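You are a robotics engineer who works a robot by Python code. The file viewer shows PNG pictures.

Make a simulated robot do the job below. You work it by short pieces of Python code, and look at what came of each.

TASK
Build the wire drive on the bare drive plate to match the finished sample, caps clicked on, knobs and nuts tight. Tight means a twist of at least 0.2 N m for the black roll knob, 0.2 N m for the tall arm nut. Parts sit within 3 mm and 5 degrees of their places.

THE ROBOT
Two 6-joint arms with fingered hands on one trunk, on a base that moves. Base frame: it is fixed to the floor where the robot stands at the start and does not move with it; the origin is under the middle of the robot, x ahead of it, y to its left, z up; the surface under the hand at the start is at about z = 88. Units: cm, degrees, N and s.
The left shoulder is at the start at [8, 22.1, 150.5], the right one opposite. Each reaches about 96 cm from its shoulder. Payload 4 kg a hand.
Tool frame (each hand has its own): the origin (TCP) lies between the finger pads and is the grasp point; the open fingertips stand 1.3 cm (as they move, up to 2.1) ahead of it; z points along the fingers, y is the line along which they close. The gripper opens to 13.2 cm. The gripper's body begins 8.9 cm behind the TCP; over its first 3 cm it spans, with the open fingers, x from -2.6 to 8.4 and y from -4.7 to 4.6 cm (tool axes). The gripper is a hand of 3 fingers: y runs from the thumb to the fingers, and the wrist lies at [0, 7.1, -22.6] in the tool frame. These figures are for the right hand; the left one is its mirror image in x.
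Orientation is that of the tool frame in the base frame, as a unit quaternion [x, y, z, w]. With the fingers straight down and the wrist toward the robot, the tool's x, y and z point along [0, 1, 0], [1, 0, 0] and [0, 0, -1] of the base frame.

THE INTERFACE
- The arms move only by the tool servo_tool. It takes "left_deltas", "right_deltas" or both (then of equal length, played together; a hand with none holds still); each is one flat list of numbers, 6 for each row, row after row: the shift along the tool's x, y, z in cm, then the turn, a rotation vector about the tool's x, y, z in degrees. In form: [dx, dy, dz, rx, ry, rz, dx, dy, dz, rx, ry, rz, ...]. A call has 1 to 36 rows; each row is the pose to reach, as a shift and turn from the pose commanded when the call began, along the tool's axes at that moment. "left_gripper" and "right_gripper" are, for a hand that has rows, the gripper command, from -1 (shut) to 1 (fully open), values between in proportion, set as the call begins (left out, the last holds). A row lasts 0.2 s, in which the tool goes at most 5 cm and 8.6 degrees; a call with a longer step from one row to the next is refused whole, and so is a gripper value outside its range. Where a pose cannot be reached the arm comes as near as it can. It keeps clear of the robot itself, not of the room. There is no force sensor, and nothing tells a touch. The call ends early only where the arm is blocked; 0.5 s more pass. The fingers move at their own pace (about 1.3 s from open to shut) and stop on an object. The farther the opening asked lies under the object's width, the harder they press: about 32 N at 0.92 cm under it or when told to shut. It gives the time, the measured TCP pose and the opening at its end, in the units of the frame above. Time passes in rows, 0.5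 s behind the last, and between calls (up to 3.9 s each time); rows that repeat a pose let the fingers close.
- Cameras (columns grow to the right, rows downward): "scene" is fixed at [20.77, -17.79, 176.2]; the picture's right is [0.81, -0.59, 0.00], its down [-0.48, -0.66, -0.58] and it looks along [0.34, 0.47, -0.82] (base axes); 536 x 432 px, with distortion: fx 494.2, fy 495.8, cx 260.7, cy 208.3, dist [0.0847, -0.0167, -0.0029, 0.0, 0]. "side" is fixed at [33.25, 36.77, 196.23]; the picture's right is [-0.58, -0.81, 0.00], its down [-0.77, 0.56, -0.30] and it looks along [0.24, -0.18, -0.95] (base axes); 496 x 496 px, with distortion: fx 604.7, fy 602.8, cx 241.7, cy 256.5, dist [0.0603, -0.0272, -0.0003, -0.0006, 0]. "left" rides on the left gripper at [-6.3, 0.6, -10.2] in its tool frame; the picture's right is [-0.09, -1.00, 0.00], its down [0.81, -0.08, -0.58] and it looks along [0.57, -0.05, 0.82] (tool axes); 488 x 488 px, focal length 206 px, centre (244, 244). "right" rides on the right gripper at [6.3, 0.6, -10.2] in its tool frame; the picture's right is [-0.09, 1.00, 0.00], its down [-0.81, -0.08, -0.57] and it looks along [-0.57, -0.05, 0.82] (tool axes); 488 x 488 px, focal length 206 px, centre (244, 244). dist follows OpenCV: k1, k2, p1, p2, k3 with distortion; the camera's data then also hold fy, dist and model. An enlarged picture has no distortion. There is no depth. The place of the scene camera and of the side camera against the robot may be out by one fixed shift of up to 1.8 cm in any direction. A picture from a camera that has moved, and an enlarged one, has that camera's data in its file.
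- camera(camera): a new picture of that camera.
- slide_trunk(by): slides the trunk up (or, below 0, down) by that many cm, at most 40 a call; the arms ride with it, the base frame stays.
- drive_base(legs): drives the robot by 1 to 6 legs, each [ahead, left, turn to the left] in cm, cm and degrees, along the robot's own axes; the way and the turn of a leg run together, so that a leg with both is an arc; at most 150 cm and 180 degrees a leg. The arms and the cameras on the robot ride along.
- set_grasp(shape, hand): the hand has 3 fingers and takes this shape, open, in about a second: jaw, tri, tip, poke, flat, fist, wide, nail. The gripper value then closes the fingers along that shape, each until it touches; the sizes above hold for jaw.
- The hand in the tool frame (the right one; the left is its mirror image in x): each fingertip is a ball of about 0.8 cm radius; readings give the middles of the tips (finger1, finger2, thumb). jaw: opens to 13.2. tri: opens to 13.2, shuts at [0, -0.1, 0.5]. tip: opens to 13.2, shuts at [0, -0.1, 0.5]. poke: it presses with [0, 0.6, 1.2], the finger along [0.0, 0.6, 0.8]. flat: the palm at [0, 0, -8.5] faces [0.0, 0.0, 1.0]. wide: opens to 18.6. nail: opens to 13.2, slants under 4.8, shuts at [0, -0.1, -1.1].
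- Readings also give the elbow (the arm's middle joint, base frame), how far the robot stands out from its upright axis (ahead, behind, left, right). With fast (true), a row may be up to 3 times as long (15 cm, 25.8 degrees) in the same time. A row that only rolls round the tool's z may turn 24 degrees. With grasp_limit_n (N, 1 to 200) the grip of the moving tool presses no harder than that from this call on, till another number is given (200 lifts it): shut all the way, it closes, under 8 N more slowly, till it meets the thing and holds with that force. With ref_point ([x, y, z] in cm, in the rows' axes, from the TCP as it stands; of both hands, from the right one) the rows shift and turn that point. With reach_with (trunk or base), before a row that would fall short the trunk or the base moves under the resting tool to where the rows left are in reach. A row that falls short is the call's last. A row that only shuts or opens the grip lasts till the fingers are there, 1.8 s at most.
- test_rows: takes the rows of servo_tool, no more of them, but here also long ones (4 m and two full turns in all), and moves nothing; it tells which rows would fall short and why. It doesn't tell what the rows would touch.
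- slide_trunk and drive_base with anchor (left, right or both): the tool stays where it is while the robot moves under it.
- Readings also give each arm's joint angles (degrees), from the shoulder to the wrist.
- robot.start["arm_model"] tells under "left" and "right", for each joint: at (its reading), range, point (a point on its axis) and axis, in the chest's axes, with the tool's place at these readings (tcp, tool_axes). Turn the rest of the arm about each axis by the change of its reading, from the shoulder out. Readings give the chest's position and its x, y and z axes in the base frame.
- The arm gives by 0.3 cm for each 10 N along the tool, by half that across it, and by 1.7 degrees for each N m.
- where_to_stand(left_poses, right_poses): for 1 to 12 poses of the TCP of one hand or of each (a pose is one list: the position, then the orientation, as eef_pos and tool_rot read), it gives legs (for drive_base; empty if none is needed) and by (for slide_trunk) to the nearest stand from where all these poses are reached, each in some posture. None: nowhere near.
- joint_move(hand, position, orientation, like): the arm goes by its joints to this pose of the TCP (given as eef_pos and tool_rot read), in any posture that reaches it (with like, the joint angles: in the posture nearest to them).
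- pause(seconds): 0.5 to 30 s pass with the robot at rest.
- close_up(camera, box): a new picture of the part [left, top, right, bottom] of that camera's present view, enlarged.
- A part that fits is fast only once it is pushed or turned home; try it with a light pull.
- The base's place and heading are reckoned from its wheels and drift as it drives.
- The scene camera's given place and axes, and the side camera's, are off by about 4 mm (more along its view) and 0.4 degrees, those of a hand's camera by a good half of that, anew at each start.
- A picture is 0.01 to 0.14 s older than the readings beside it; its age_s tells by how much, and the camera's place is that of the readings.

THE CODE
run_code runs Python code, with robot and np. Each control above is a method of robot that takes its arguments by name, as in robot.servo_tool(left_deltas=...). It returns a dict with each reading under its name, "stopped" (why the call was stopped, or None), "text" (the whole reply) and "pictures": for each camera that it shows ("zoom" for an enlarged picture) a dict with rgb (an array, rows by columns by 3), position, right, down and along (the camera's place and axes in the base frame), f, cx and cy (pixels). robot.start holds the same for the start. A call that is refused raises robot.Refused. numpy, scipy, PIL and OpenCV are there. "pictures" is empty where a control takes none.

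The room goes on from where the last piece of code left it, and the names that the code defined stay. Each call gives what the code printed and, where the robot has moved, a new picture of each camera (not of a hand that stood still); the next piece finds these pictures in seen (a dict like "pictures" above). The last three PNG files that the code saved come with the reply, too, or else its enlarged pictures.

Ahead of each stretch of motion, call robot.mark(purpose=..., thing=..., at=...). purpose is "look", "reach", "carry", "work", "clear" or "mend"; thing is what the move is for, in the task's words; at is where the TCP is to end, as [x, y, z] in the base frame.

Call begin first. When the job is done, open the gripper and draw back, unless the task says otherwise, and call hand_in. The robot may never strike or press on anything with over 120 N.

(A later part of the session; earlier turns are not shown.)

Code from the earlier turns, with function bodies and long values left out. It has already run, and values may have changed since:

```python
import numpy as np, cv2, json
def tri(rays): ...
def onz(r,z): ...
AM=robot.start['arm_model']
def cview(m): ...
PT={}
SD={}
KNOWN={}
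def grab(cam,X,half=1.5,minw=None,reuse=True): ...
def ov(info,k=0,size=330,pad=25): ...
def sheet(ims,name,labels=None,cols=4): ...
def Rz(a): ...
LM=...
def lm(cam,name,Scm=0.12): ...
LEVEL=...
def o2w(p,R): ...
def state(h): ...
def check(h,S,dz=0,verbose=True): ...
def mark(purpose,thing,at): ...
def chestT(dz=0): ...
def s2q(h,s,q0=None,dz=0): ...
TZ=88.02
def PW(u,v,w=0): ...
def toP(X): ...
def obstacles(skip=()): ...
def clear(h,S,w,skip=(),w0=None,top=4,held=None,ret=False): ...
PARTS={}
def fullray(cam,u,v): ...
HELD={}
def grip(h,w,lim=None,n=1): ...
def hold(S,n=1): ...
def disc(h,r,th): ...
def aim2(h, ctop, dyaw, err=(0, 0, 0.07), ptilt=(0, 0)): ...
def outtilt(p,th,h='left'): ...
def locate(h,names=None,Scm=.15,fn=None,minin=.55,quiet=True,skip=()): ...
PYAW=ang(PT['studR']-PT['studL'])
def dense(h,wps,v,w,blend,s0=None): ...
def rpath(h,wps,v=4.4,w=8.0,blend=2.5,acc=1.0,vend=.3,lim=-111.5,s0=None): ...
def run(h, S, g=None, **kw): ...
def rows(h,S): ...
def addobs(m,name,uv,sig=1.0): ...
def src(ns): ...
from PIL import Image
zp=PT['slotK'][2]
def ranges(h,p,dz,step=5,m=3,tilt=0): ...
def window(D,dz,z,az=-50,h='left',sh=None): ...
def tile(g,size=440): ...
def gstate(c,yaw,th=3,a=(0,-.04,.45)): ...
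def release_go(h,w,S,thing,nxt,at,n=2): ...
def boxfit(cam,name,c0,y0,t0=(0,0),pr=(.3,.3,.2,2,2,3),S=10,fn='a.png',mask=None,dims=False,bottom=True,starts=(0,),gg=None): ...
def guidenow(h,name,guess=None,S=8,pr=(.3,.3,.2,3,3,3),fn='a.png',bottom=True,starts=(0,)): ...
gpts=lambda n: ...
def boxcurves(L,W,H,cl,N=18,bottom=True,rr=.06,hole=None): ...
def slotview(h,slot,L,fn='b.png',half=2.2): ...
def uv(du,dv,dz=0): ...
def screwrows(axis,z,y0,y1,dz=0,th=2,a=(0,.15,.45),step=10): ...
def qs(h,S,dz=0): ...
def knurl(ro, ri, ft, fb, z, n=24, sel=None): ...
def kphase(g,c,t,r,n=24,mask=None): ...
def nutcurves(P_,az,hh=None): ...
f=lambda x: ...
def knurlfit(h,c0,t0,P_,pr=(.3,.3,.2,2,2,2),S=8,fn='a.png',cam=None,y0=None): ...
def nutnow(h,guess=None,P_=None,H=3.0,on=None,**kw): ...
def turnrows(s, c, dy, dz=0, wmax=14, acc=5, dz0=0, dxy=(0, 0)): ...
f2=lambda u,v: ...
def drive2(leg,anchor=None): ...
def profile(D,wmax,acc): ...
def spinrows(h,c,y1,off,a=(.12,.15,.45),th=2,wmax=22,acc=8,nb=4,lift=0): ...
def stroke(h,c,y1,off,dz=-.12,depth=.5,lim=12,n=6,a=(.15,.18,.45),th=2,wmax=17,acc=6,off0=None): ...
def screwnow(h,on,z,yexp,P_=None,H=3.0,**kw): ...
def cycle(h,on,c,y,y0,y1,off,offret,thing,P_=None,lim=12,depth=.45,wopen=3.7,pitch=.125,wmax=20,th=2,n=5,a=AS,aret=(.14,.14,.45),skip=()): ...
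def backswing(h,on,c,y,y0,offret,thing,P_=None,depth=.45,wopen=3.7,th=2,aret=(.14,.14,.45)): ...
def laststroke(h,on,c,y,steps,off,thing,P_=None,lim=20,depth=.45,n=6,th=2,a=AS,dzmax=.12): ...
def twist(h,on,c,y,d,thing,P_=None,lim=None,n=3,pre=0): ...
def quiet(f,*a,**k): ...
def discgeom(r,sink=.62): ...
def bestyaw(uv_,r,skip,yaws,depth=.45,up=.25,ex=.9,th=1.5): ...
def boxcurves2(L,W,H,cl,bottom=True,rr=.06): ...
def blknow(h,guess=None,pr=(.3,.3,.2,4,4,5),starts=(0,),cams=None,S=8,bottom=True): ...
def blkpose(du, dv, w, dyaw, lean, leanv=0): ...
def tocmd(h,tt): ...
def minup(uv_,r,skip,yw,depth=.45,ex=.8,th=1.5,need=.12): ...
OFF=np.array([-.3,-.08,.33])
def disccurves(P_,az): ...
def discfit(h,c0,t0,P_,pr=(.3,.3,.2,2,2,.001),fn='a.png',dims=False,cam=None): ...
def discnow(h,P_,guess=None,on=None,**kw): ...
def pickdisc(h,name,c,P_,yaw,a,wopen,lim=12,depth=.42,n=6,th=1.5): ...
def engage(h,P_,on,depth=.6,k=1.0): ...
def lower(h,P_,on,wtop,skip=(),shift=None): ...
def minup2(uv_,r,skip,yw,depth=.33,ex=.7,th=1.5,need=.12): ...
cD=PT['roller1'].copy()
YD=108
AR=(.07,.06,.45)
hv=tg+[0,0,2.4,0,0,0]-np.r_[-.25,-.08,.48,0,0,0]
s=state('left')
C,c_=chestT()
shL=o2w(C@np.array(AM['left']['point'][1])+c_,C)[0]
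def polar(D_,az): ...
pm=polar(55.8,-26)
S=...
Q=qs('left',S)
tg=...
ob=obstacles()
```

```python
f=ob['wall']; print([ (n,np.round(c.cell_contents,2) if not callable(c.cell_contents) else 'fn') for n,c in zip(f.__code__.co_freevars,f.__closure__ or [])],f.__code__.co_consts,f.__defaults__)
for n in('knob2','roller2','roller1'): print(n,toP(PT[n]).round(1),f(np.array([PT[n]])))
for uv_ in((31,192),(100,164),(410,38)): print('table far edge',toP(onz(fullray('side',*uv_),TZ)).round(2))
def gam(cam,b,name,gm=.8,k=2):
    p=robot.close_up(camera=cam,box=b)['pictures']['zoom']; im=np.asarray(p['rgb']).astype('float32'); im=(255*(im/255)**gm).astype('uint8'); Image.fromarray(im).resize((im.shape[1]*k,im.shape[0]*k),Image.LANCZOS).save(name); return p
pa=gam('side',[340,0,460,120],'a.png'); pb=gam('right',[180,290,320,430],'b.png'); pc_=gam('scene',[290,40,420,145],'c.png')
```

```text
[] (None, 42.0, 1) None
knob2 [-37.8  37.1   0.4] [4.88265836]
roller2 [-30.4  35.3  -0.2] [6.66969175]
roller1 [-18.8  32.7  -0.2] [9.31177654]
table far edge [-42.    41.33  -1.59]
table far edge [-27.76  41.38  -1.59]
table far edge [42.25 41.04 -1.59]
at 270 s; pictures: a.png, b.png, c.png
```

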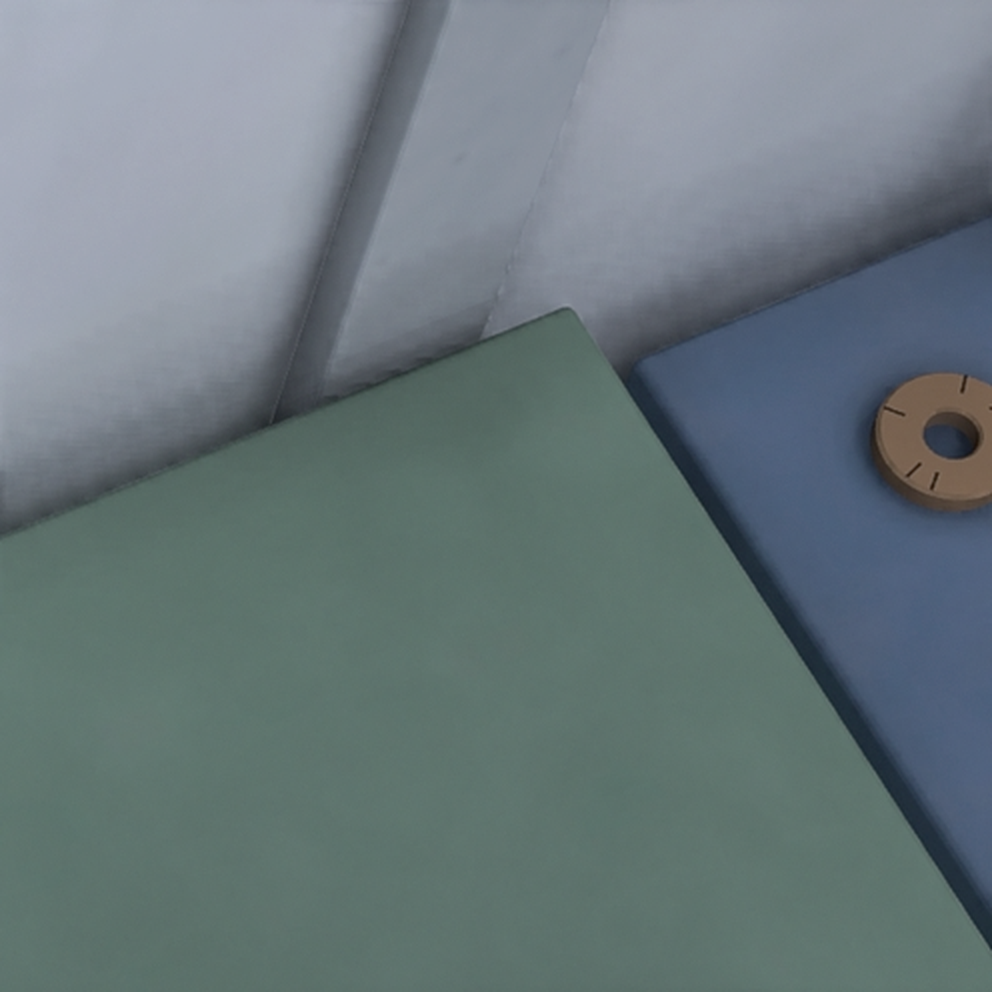

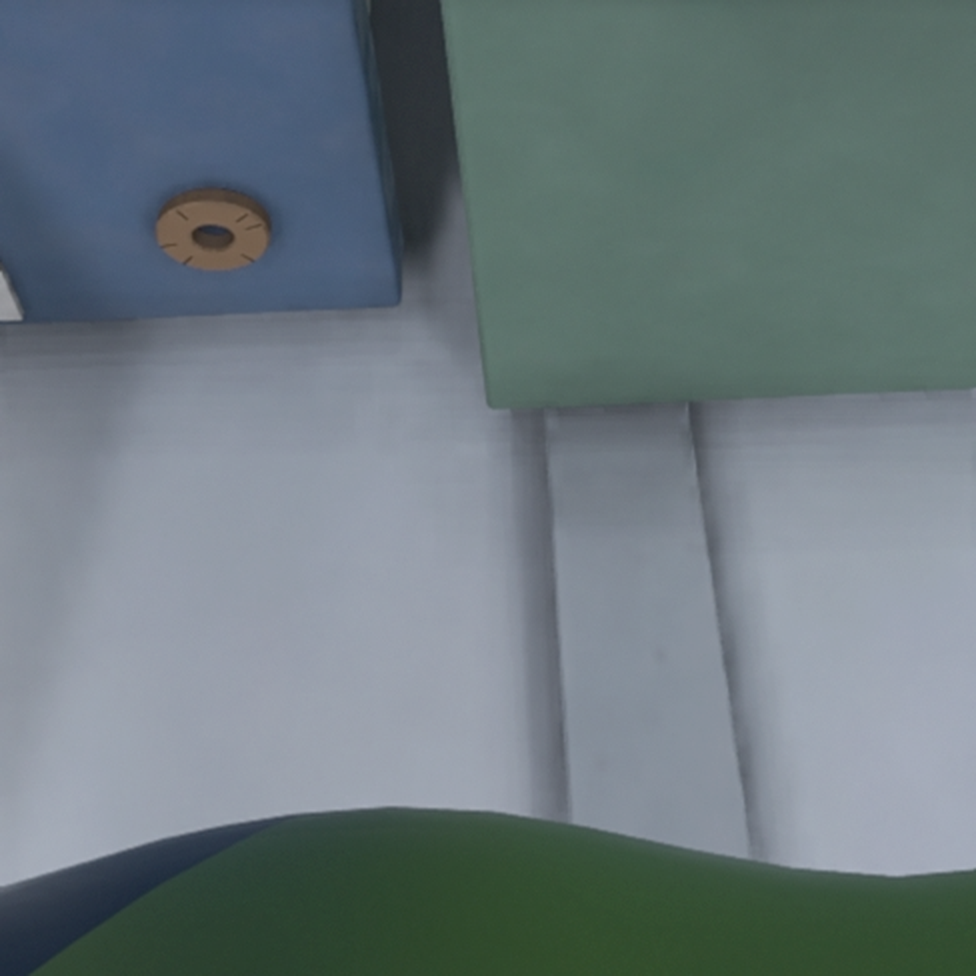

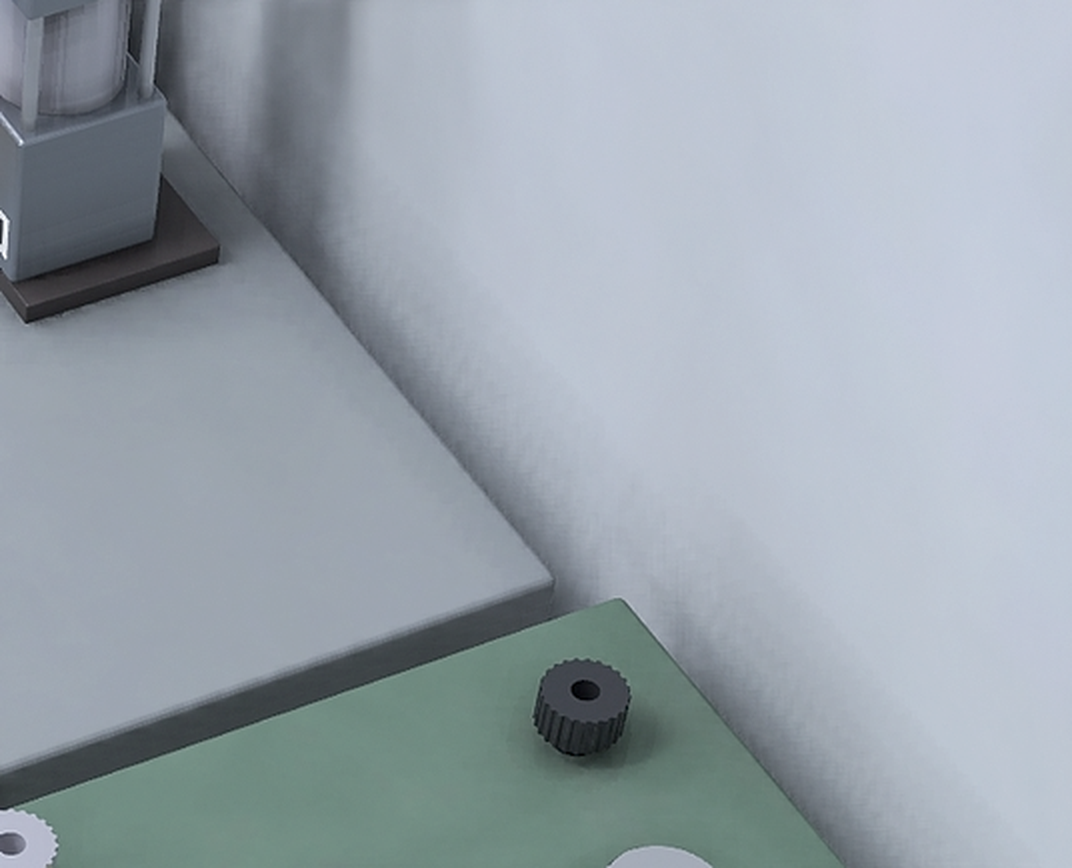

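```python
def zray(cam,box,u,v,size):
    return fullray(cam,box[0]-.5+(u+.5)/size*(box[2]-box[0]),box[1]-.5+(v+.5)/size*(box[3]-box[1]))
def az2(cam,box,pts,size):
    rs=[zray(cam,box,u,v,size) for u,v in pts]; d=np.array([r[1][:2]/np.linalg.norm(r[1][:2]) for r in rs]); print(cam,np.degrees(np.arctan2(d[:,1],d[:,0])).round(2)); return rs[0][0][:2],d.mean(0)
def isect(a,b):
    t=np.linalg.solve(np.c_[a[1],-b[1]],b[0]-a[0]); return toP(np.r_[a[0]+t[0]*a[1],zp]).round(2)
sb=[340,0,460,120]; rb=[180,290,320,430]
J=az2('side',sb,[(410,0),(272,420)],992); A1=az2('side',sb,[(448,0),(325,390)],992); A2=az2('side',sb,[(610,0),(482,338)],992)
B1=az2('right',rb,[(689,405),(750,860)],976); B2=az2('right',rb,[(546,410),(570,820)],976)
e1=isect(A1,B1); print(e1,isect(A2,B2)); print('wall',isect(J,(PW(e1[0],e1[1])[:2],Rz(PYAW)[:2,1])))
```

```text
side [-54.81 -54.84]
side [-55.36 -55.53]
side [-57.63 -57.67]
right [-5.36 -5.47]
right [-11.06 -11.07]
[35.46 42.29  0.  ] [40.4  42.35  0.  ]
wall [35.46 43.63  0.  ]
at 270 s; pictures: none, as the robot has not moved
```

```python
_obst=obstacles
def obstacles(skip=()):
    o=_obst(skip)
    if 'wall' in o: f=o['wall']; o['wall']=lambda X,f=f:f(X)+1.3
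    return o
OFFAR=np.array([-.24,-.1,.5])
cD=PT['roller1'].copy(); YD=-178; tg=gstate(cD-[0,0,.42],YD,1.5,AR); hv=tg+[0,0,2.4,0,0,0]-np.r_[OFFAR,0,0,0]; s=state('left')
S=rpath('left',[np.r_[s[:2],zp+6.1,s[3:]],np.r_[62,17,zp+5.6,-172,(s[4:]+hv[4:])/2],np.r_[76,23.3,zp+4.6,-177,hv[4:]],np.r_[hv[:2],hv[2]+1.0,hv[3:]],hv],acc=.8,blend=1.5); print(S.round(1)); check('left',S); r=clear('left',S+np.r_[OFF,0,0,0],4.15,top=9)
```

```text
[[  46.     6.7   92.4 -166.1   -0.7    1.8]
 [  46.     6.7   93.8 -166.1   -0.7    1.8]
 [  46.7    7.2   95.5 -166.4   -0.7    1.8]
 [  49.2    8.8   95.6 -167.3   -0.6    1.8]
 [  52.4   10.8   95.5 -168.5   -0.6    1.8]
 [  56.    13.1   95.3 -169.8   -0.5    1.7]
 [  59.5   15.4   95.2 -171.1   -0.4    1.7]
 [  62.8   17.3   95.1 -172.3   -0.4    1.7]
 [  66.    18.8   94.9 -173.4   -0.3    1.6]
 [  68.9   20.1   94.7 -174.5   -0.2    1.6]
 [  71.6   21.3   94.5 -175.4   -0.2    1.6]
 [  74.    22.4   94.3 -176.3   -0.1    1.5]
 [  76.2   23.1   94.1 -177.    -0.1    1.5]
 [  78.2   22.9   93.6 -177.3   -0.1    1.5]
 [  79.9   22.7   93.2 -177.5   -0.1    1.5]
 [  81.2   22.4   92.8 -177.7   -0.1    1.5]
 [  82.3   22.3   92.5 -177.9   -0.1    1.5]
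 [  83.1   22.2   92.1 -178.    -0.1    1.5]
 [  83.1   22.1   91.6 -178.    -0.1    1.5]
 [  83.1   22.1   91.3 -178.    -0.1    1.5]]
rows 20 ikerr 0.01 margin 19.2 qmin [ -61.    6.    0.   52.  -38.  -96. -148.] qmax [ -17.   33.    0.   99.  -19.  -51. -102.] qend [ -17.   33.    0.   52.  -20.  -51. -147.]
clear [(0.09, 'blue1', (0, 44)), (0.36, 'arm2', (0, 42)), (0.53, 'blk', (0, 44)), (0.86, 'gear2', (0, 44)), (1.11, 'shaftR', (3, 14)), (1.27, 'roller1', (19, 44)), (1.81, 'plate', (0, 44)), (1.94, 'pinion', (0, 29)), (2.08, 'shaftL', (4, 29))]
at 270 s; pictures: none, as the robot has not moved
```

```python
release_go('left',4.25,S,'blue roll','steel roller',tg[:3],n=1); locate('left')
c,t,ROLP,i=discfit('left',np.r_[PT['roller1'][:2],TZ+1.42],np.zeros(2),[1.8,.07,1.42,.51,.43,.08,1.74,.08],pr=(.2,.2,.002,.01,.01,.001),dims=True); print(c,i['inl'])
```

```text
left t 270.7 pos [45.72  6.63 92.07] yaw -166.13 tilt [-0.42  1.66] | err [-0.28 -0.05  0.24] 0.01 [ 0.26 -0.19] w 4.07 tips [[-1.18, 2.72, 0.44], [1.25, 2.68, 0.57], [0.01, -3.03, 0.43]] q [-62.2, 7.0, 0.0, 92.3, -38.1, -93.0, -101.1] chest 149.92
left t 275.4 pos [82.86 21.99 91.7 ] yaw -178.08 tilt [0.32 1.3 ] | err [-0.26 -0.15  0.38] -0.08 [ 0.38 -0.2 ] w 4.26 tips [[-1.23, 2.95, 0.54], [1.21, 2.97, 0.62], [0.01, -3.03, 0.43]] q [-17.3, 31.6, 0.0, 55.8, -20.3, -53.4, -146.6] chest 149.91
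seen ['roller1'] bad []
true [82.868 22.001 91.77 ] yaw -178.07 tilt [0.25 1.33] true-cmd [-0.254 -0.142  0.45 ] TZ 87.963
[1.799 0.054 1.42  0.517 0.435 0.077 1.749 0.054]
[82.81307393 21.980179   89.38334618] 0.9114583333333334
at 275 s; pictures: scene, left, side, a.png
```

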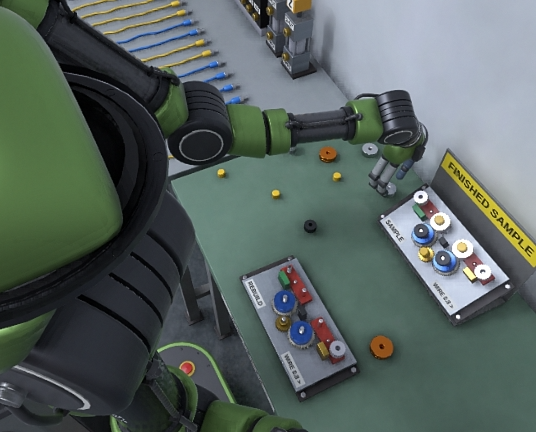

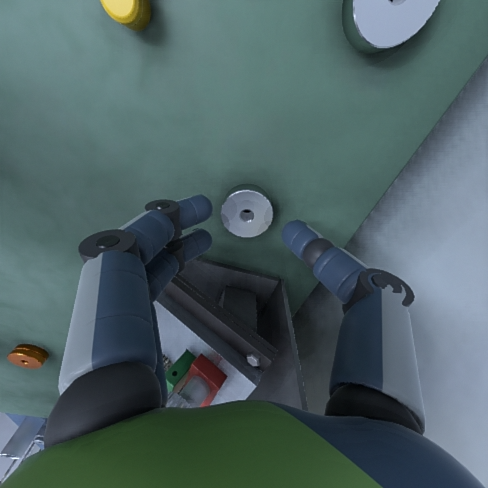

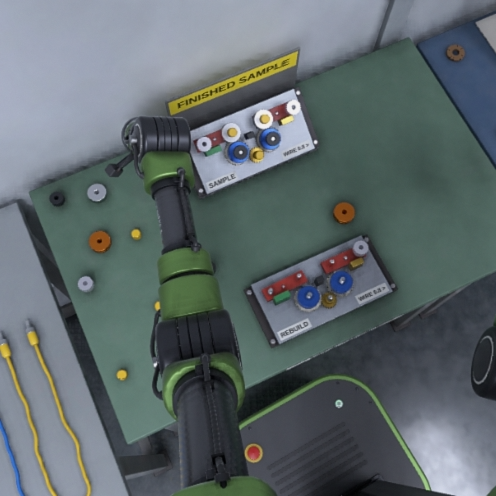

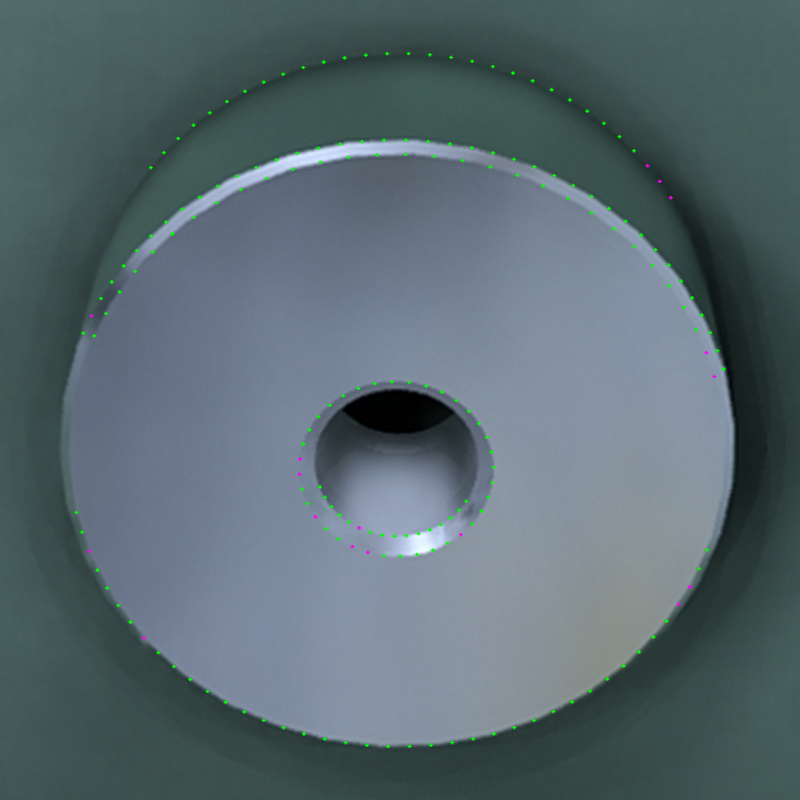

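```python
cD=c.copy(); c,t,i=pickdisc('left','roller1',cD,ROLP,YD,AR,4.9,depth=.43,lim=13)
print({k:LM.get(k) for k in('shaftP','shaftL','arm1pin','pinL')}); print(type(SD),SD if len(str(SD))<600 else list(SD)[:10],type(KNOWN),KNOWN if len(str(KNOWN))<800 else list(KNOWN)[:20],LEVEL if len(str(LEVEL))<800 else '')
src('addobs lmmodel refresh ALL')
```

```text
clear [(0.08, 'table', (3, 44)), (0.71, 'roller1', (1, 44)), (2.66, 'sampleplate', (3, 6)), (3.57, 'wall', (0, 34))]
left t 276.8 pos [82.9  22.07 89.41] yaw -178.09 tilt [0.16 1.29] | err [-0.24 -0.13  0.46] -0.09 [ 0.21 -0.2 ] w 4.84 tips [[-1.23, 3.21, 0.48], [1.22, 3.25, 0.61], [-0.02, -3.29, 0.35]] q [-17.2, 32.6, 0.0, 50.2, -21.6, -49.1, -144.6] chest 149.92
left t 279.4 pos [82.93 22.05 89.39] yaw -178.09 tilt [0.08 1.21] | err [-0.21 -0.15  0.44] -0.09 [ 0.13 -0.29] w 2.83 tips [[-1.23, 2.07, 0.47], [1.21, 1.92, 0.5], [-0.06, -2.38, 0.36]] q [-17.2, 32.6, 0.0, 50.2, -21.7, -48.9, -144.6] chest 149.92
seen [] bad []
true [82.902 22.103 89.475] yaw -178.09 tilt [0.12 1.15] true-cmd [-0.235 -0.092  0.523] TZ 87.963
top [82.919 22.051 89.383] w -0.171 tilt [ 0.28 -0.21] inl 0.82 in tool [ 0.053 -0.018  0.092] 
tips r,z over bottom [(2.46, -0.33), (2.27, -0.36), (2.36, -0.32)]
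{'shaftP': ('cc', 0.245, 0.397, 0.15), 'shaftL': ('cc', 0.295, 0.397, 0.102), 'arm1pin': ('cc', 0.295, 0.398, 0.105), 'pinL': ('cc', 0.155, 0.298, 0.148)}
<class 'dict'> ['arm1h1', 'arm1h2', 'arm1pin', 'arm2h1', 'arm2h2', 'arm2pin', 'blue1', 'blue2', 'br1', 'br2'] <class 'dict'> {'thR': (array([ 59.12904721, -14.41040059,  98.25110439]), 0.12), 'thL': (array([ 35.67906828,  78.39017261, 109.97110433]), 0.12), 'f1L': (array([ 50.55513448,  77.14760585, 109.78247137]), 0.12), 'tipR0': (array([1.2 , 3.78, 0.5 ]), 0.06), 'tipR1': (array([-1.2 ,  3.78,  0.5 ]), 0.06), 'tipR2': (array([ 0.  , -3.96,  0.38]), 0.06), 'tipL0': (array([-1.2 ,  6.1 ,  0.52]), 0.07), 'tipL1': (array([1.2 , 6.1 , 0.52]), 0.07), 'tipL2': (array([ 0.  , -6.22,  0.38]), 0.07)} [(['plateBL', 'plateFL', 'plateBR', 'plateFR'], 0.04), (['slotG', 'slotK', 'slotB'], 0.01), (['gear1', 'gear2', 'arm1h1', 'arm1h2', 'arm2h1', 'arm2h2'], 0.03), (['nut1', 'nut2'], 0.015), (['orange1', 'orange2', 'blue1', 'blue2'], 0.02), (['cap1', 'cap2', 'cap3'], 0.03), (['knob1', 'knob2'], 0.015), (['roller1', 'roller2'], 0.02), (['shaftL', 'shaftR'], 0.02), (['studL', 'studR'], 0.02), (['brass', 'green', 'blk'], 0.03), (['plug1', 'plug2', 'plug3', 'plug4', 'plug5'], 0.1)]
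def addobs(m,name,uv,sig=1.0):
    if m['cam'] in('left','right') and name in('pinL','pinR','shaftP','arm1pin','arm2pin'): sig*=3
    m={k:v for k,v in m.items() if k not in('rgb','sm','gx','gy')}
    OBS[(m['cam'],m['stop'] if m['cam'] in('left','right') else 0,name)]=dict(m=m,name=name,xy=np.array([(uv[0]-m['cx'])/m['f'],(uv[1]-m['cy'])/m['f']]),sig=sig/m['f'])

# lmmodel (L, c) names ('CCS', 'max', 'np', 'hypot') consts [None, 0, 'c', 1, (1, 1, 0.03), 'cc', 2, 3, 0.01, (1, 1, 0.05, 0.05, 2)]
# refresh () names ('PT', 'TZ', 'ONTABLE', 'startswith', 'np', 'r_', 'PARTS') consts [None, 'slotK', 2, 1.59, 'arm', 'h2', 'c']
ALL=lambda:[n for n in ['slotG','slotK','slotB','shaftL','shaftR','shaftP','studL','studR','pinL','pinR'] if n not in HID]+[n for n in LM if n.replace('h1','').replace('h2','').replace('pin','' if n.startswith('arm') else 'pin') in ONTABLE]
at 279 s; pictures: scene, left, side, a.png
```

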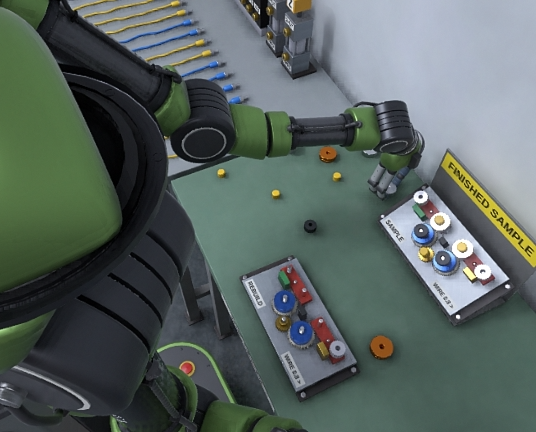

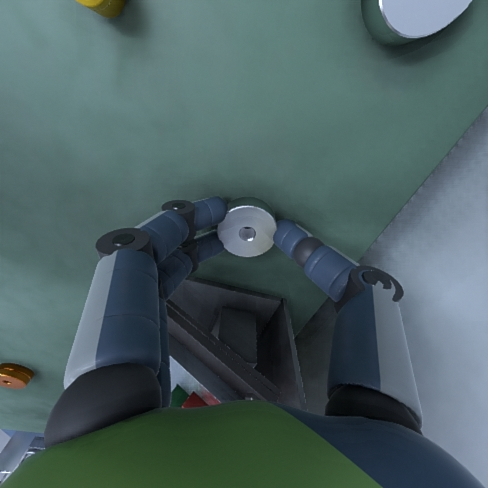

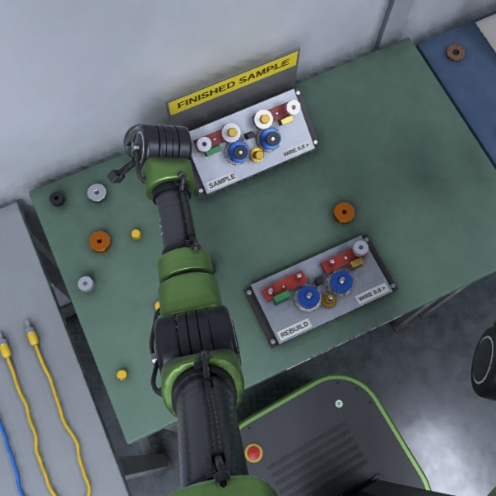

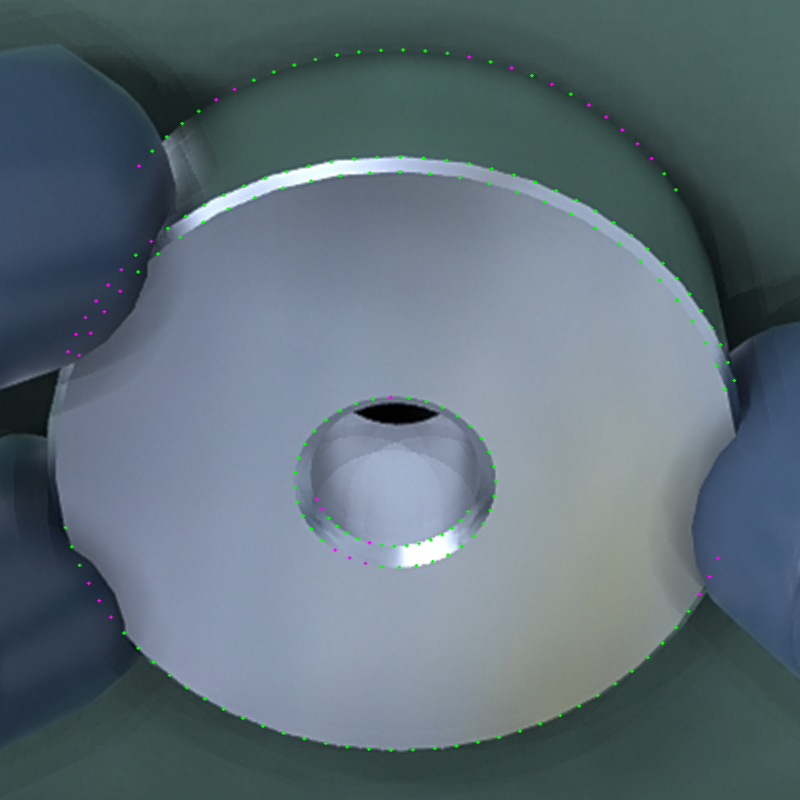

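```python
for n,u_ in(('apL',-3.3),('apR',3.3)): LM[n]=('cc',.25,.398,.15); PT[n]=PW(u_,3.03,3.33)
ims=[]
for cam in('scene','side'):
    for n in('apL','apR','shaftL','shaftR','shaftP','studL'):
        i_=lm(cam,n,.12); v=cview(i_['g']); d=v['along']+v['right']*(i_['uv'][0]-v['cx'])/v['f']+v['down']*(i_['uv'][1]-v['cy'])/v['f']
        X=onz((v['position'],d),PT[n][2]); print(cam,n,(toP(X)-toP(PT[n])).round(3),'inl %.2f'%i_['inl']); ims.append(ov(i_,0,220))
sheet(ims,'a.png',cols=6)
```

```text
scene apL [-0.021  0.151  0.   ] inl 0.57
scene apR [-0.055  0.024  0.   ] inl 0.78
scene shaftL [-0.008  0.006  0.   ] inl 0.79
scene shaftR [-0.004  0.     0.   ] inl 0.79
scene shaftP [-0.004  0.006  0.   ] inl 0.83
scene studL [-0.002  0.008  0.   ] inl 0.73
side apL [0.044 0.094 0.   ] inl 0.50
side apR [-0.03   0.007  0.   ] inl 0.75
side shaftL [-0.001  0.005  0.   ] inl 0.79
side shaftR [0.001 0.002 0.   ] inl 0.81
side shaftP [-0.003  0.001  0.   ] inl 0.80
side studL [0.004 0.002 0.   ] inl 0.71
at 279 s; pictures: a.png
```

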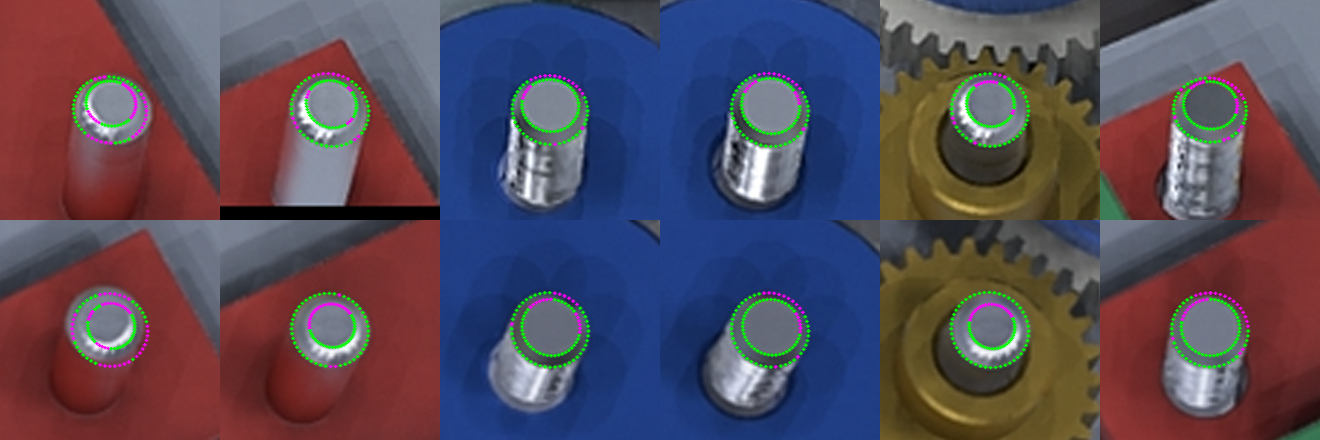

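```python
PT['apL']=PW(-3.33,3.19,3.33); PT['apR']=PW(3.26,3.045,3.33)
def refinepin(n,cams=('scene','side'),its=2):
    for it in range(its):
        rs=[];ims=[]
        for cam in cams:
            i_=lm(cam,n,.06); v=cview(i_['g']); d=v['along']+v['right']*(i_['uv'][0]-v['cx'])/v['f']+v['down']*(i_['uv'][1]-v['cy'])/v['f']; rs.append((v['position'],d/np.linalg.norm(d))); ims.append(ov(i_,0,260))
            print(cam,n,toP(onz(rs[-1],PT[n][2])).round(3),'inl %.2f'%i_['inl'])
        PT[n]=np.mean([onz(r,PT[n][2]) for r in rs],0)
        if len(rs)>1: print(' tri',toP(tri(rs)[0]).round(3))
    return ims
sheet(refinepin('apL')+refinepin('apR'),'a.png')
```

```text
scene apL [-3.312  3.227  3.33 ] inl 0.76
side apL [-3.288  3.224  3.33 ] inl 0.76
 tri [-3.296  3.216  3.369]
scene apL [-3.313  3.228  3.33 ] inl 0.77
side apL [-3.28   3.214  3.33 ] inl 0.79
 tri [-3.291  3.207  3.385]
scene apR [3.246 3.054 3.33 ] inl 0.79
side apR [3.269 3.038 3.33 ] inl 0.74
 tri [3.259 3.036 3.371]
scene apR [3.245 3.053 3.33 ] inl 0.79
side apR [3.269 3.038 3.33 ] inl 0.74
 tri [3.259 3.035 3.372]
at 279 s; pictures: a.png
```

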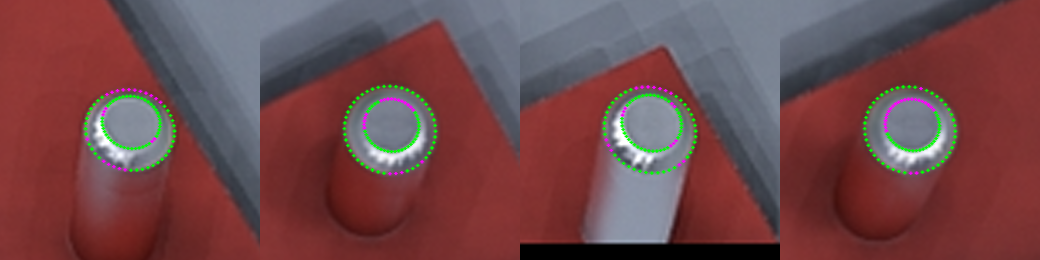

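```python
PT['apL']=PW(-3.293,3.21,3.375); PT['apR']=PW(3.259,3.035,3.372)
t1=aim2('left',PT['apR']+[0,0,1.42+.4],-138-state('left')[3],err=(-.28,-.05,.33)); print(t1.round(2)); s=state('left')
S=rpath('left',[np.r_[s[:2]+[-.3,.2],s[2]+3.2,s[3:]],np.r_[72,22,s[2]+4.5,-172,s[4:]],np.r_[56,9,t1[2]+.4,s[3:]*.2+t1[3:]*.8],np.r_[t1[:2],t1[2]+.25,t1[3:]],t1],acc=.7,v=3.8,blend=2,lim=-113)
print(S.round(1)); check('left',S); r=clear('left',S+np.r_[OFF,0,0,0],2.85,held=disc('left',1.8,1.42),top=8)
```

```text
[  49.77    5.96   94.51 -138.09   -1.      0.94]
[[  83.1   22.2   89.4 -178.    -0.1    1.5]
 [  83.    22.3   90.6 -178.    -0.1    1.5]
 [  82.1   22.4   92.1 -177.6   -0.1    1.5]
 [  79.7   22.3   92.5 -176.3   -0.1    1.5]
 [  76.7   22.2   92.9 -174.6   -0.1    1.5]
 [  73.1   22.    93.3 -172.5   -0.1    1.5]
 [  69.9   20.3   93.6 -168.6   -0.2    1.4]
 [  67.1   18.    93.9 -164.    -0.3    1.4]
 [  64.5   15.9   94.1 -159.9   -0.4    1.3]
 [  62.2   14.    94.3 -156.    -0.5    1.2]
 [  60.    12.3   94.5 -152.6   -0.6    1.2]
 [  58.1   10.7   94.7 -149.5   -0.7    1.1]
 [  56.3    9.4   94.8 -146.7   -0.8    1.1]
 [  54.7    8.4   94.9 -144.4   -0.8    1. ]
 [  53.2    7.6   94.8 -142.5   -0.9    1. ]
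 [  52.     7.    94.8 -140.9   -0.9    1. ]
 [  51.     6.6   94.8 -139.7   -1.     1. ]
 [  50.3    6.2   94.8 -138.7   -1.     0.9]
 [  49.8    6.    94.7 -138.2   -1.     0.9]
 [  49.8    6.    94.5 -138.1   -1.     0.9]]
rows 20 ikerr 0.01 margin 6.7 qmin [ -57.   13.    0.   47.  -39. -108. -147.] qmax [-17.  34.   0.  88. -20. -48. -84.] qend [ -57.   16.    0.   85.  -39. -108.  -84.]
clear [(0.26, 'table', (0, 64)), (0.47, 'arm2', (19, 69)), (0.82, 'shaftR', (19, 29)), (1.28, 'nut1', (19, 13)), (1.44, 'blue1', (19, 59)), (1.95, 'brass', (19, 14)), (2.0, 'blk', (19, 62)), (2.69, 'studR', (19, 14))]
at 279 s; pictures: none, as the robot has not moved
```

```python
t1=aim2('left',PT['apR']+[0,0,1.42+.4],-133-state('left')[3],err=(-.28,-.05,.33))
S=rpath('left',[np.r_[s[:2]+[-.3,.2],s[2]+3.2,s[3:]],np.r_[72,22,s[2]+4.5,-172,s[4:]],np.r_[56,9,t1[2]+.4,s[3:]*.2+t1[3:]*.8],np.r_[t1[:2],t1[2]+.25,t1[3:]],t1],acc=.7,v=3.8,blend=2,lim=-113.3)
check('left',S); r=clear('left',S+np.r_[OFF,0,0,0],2.85,held=disc('left',1.8,1.42),top=5)
mark('carry','steel roller',np.r_[t1[:2],zp+3.7]); run('left',hold(S)); locate('left'); c,t,i=discnow('left',ROLP,on='apR')
if i['inl']>.7 and np.linalg.norm((c-PT['apR'])[:2])<.35 and np.abs(t).max()<2.5: c,t,i=engage('left',ROLP,'apR',depth=.55)
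```

```text
rows 20 ikerr 0.01 margin 4.0 qmin [ -57.   13.    0.   47.  -39. -111. -147.] qmax [-17.  34.   0.  87. -20. -48. -79.] qend [ -57.   16.    0.   84.  -38. -111.  -79.]
clear [(0.26, 'table', (0, 64)), (0.47, 'arm2', (19, 69)), (1.0, 'shaftR', (19, 29)), (1.21, 'nut1', (19, 13)), (1.44, 'blue1', (19, 59))]
left t 284.1 pos [49.51  5.68 94.64] yaw -133.21 tilt [-0.81  0.69] | err [-0.26 -0.28  0.14] -0.12 [ 0.27 -0.15] w 2.8 tips [[-1.23, 2.07, 0.47], [1.21, 2.01, 0.56], [0.02, -2.28, 0.36]] q [-58.1, 16.5, 0.0, 83.9, -38.9, -111.6, -79.2] chest 149.92
seen ['shaftL', 'shaftR', 'shaftP', 'studL', 'pinL', 'orange1'] bad []
true [49.408  5.784 94.71 ] yaw -133.23 tilt [-0.87  0.67] true-cmd [-0.358 -0.169  0.202] TZ 87.964
top [49.443  5.723 94.591] w 5.037 tilt [1.02 0.3 ] inl 0.86 in tool [0.067 0.017 0.12 ] bottom-apR [-0.101 -0.128  0.246]
tips r,z over bottom [(2.43, -0.32), (2.31, -0.36), (2.29, -0.31)]
left t 285.6 pos [49.71  5.82 93.92] yaw -133.36 tilt [-1.51  0.48] | err [-0.17 -0.31  0.21] -0.26 [ 0.43 -0.11] w 2.77 tips [[-1.23, 2.07, 0.47], [1.21, 2.01, 0.56], [0.02, -2.28, 0.36]] q [-57.7, 15.8, 0.0, 83.7, -38.4, -110.2, -78.6] chest 149.92
seen ['shaftR', 'orange1'] bad []
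true [49.523  5.976 93.974] yaw -133.32 tilt [-1.48  0.57] true-cmd [-0.343 -0.155  0.263] TZ 87.966
top [49.541  5.897 93.864] w 4.308 tilt [-0.16 -0.14] inl 0.88 in tool [0.066 0.042 0.112] bottom-apR [ 0.008  0.017 -0.481]
tips r,z over bottom [(2.41, -0.32), (2.29, -0.39), (2.32, -0.31)]
at 286 s; pictures: scene, left, side, a.png
```

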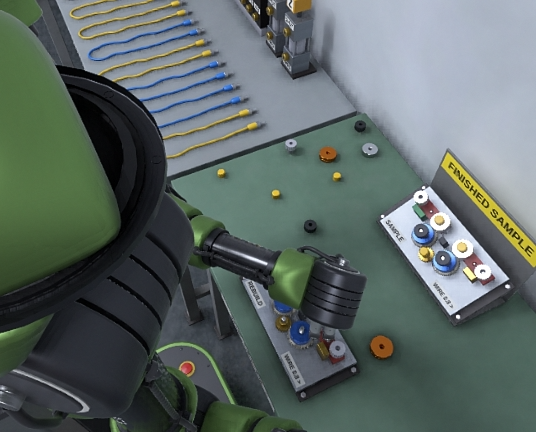

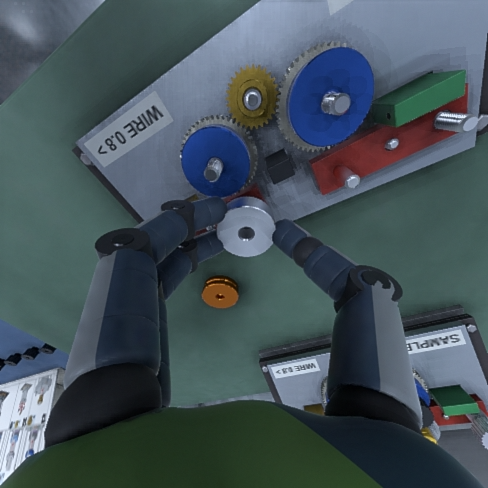

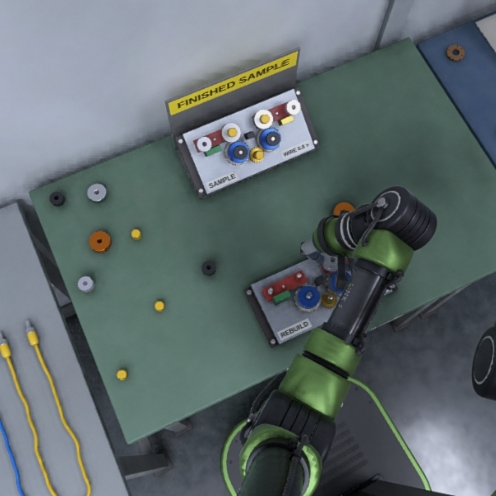

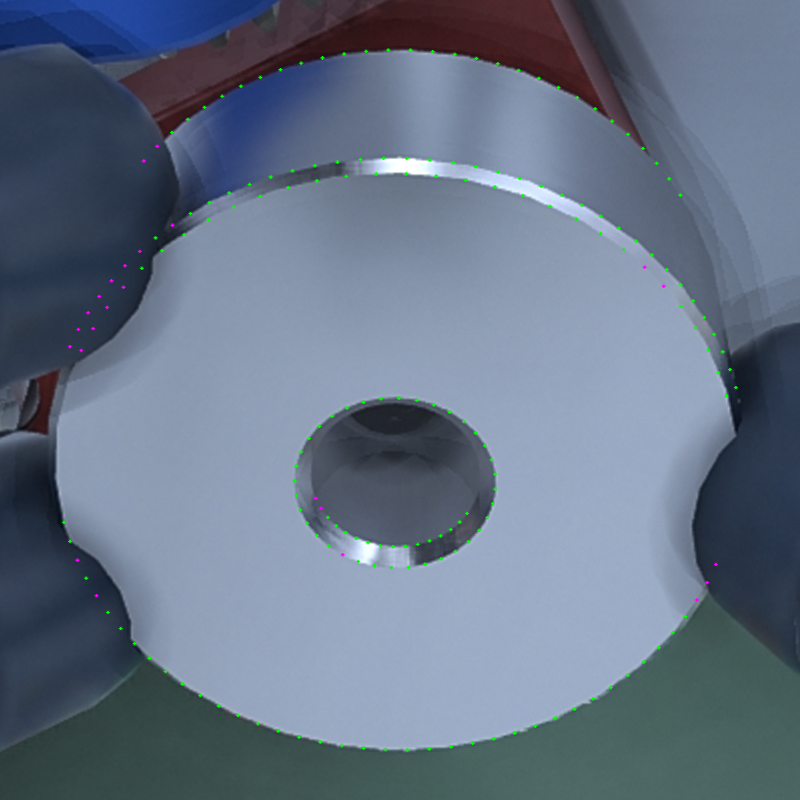

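```python
c,t,i=lower('left',ROLP,'apR',3.67,skip=('arm2',),shift=uv(0,.02)[:2])
```

```text
clear [(0.13, 'blue1', (2, 29)), (0.56, 'nut1', (2, 10)), (0.79, 'shaftR', (1, 28)), (0.92, 'brass', (2, 14)), (1.27, 'pinR', (2, 14))]
left t 286.5 pos [49.68  5.88 93.24] yaw -133.36 tilt [-1.51  0.48] | err [-0.21 -0.25  0.17] -0.26 [ 0.43 -0.11] w 2.81 tips [[-1.15, 1.98, 0.42], [1.21, 2.01, 0.56], [0.02, -2.28, 0.36]] q [-57.7, 15.7, 0.0, 82.9, -38.1, -109.4, -77.9] chest 149.93
seen ['shaftR', 'shaftP', 'pinL', 'orange1'] bad []
true [49.519  5.978 93.367] yaw -133.36 tilt [-1.48  0.54] true-cmd [-0.361 -0.151  0.294] TZ 87.968
top [49.545  5.899 93.265] w 3.707 tilt [0.02 0.04] inl 0.86 in tool [0.072 0.037 0.104] bottom-apR [ 0.007  0.023 -1.081]
tips r,z over bottom [(2.3, -0.28), (2.29, -0.39), (2.31, -0.31)]
at 287 s; pictures: scene, left, side, a.png
```

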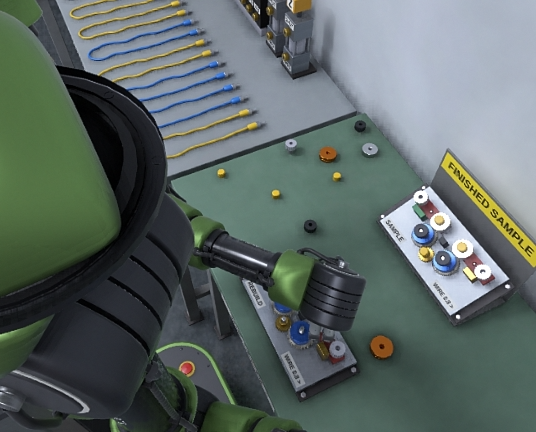

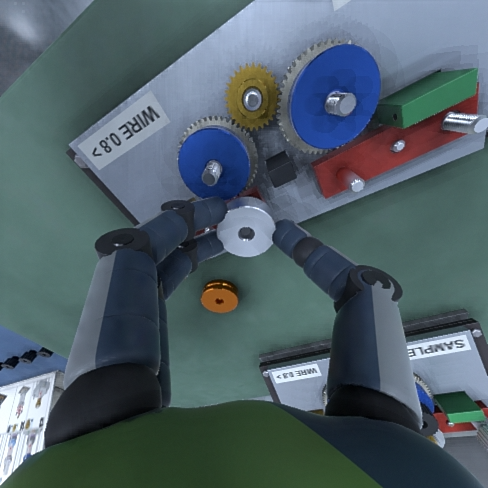

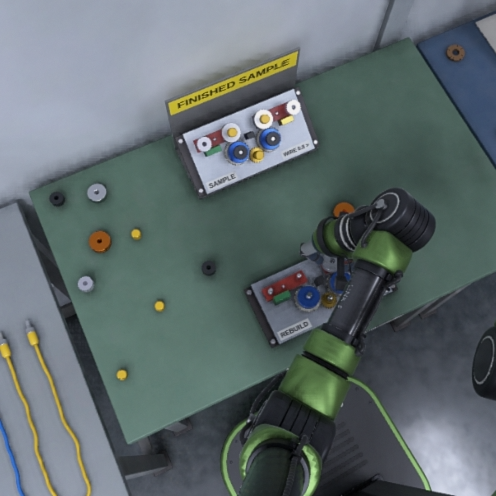

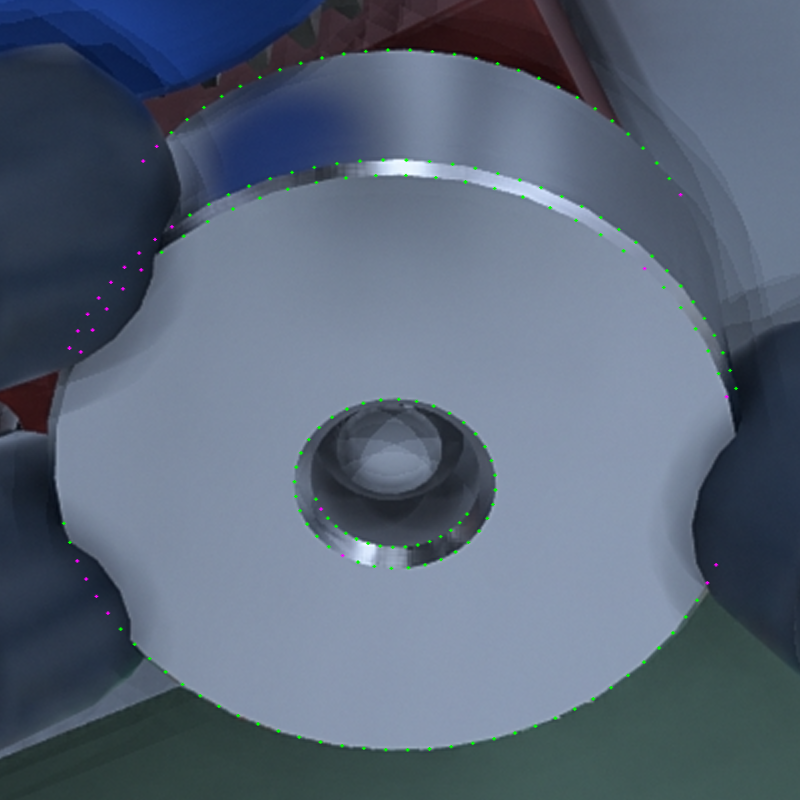

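```python
mark('clear','steel roller',state('left')[:3]); grip('left',3.55,200,n=1); HELD.pop('left'); locate('left')
c,t,_,i=discfit('left',np.r_[PT['apR'][:2],zp+2.43],np.zeros(2),ROLP,pr=(.05,.05,.3,1,1,.001)); print(toP(c).round(3),t.round(2),i['inl'])
PARTS['roller1']=dict(c=np.r_[PT['apR'][:2],zp+1.0])
```

```text
left t 287.7 pos [49.47  6.04 93.29] yaw -133.36 tilt [-1.51  0.47] | err [-0.41 -0.09  0.22] -0.26 [ 0.43 -0.11] w 3.35 tips [[-1.18, 2.29, 0.4], [1.18, 2.43, 0.58], [-0.05, -2.5, 0.37]] q [-57.8, 15.7, 0.0, 82.8, -38.1, -109.4, -77.9] chest 149.93
seen ['shaftL', 'shaftR', 'pinL', 'orange1'] bad []
true [49.494  6.05  93.309] yaw -133.31 tilt [-1.51  0.5 ] true-cmd [-0.387 -0.078  0.237] TZ 87.967
[3.306 3.02  2.391] [-0.1  -0.21] 0.765625
at 288 s; pictures: scene, left, side, a.png
```

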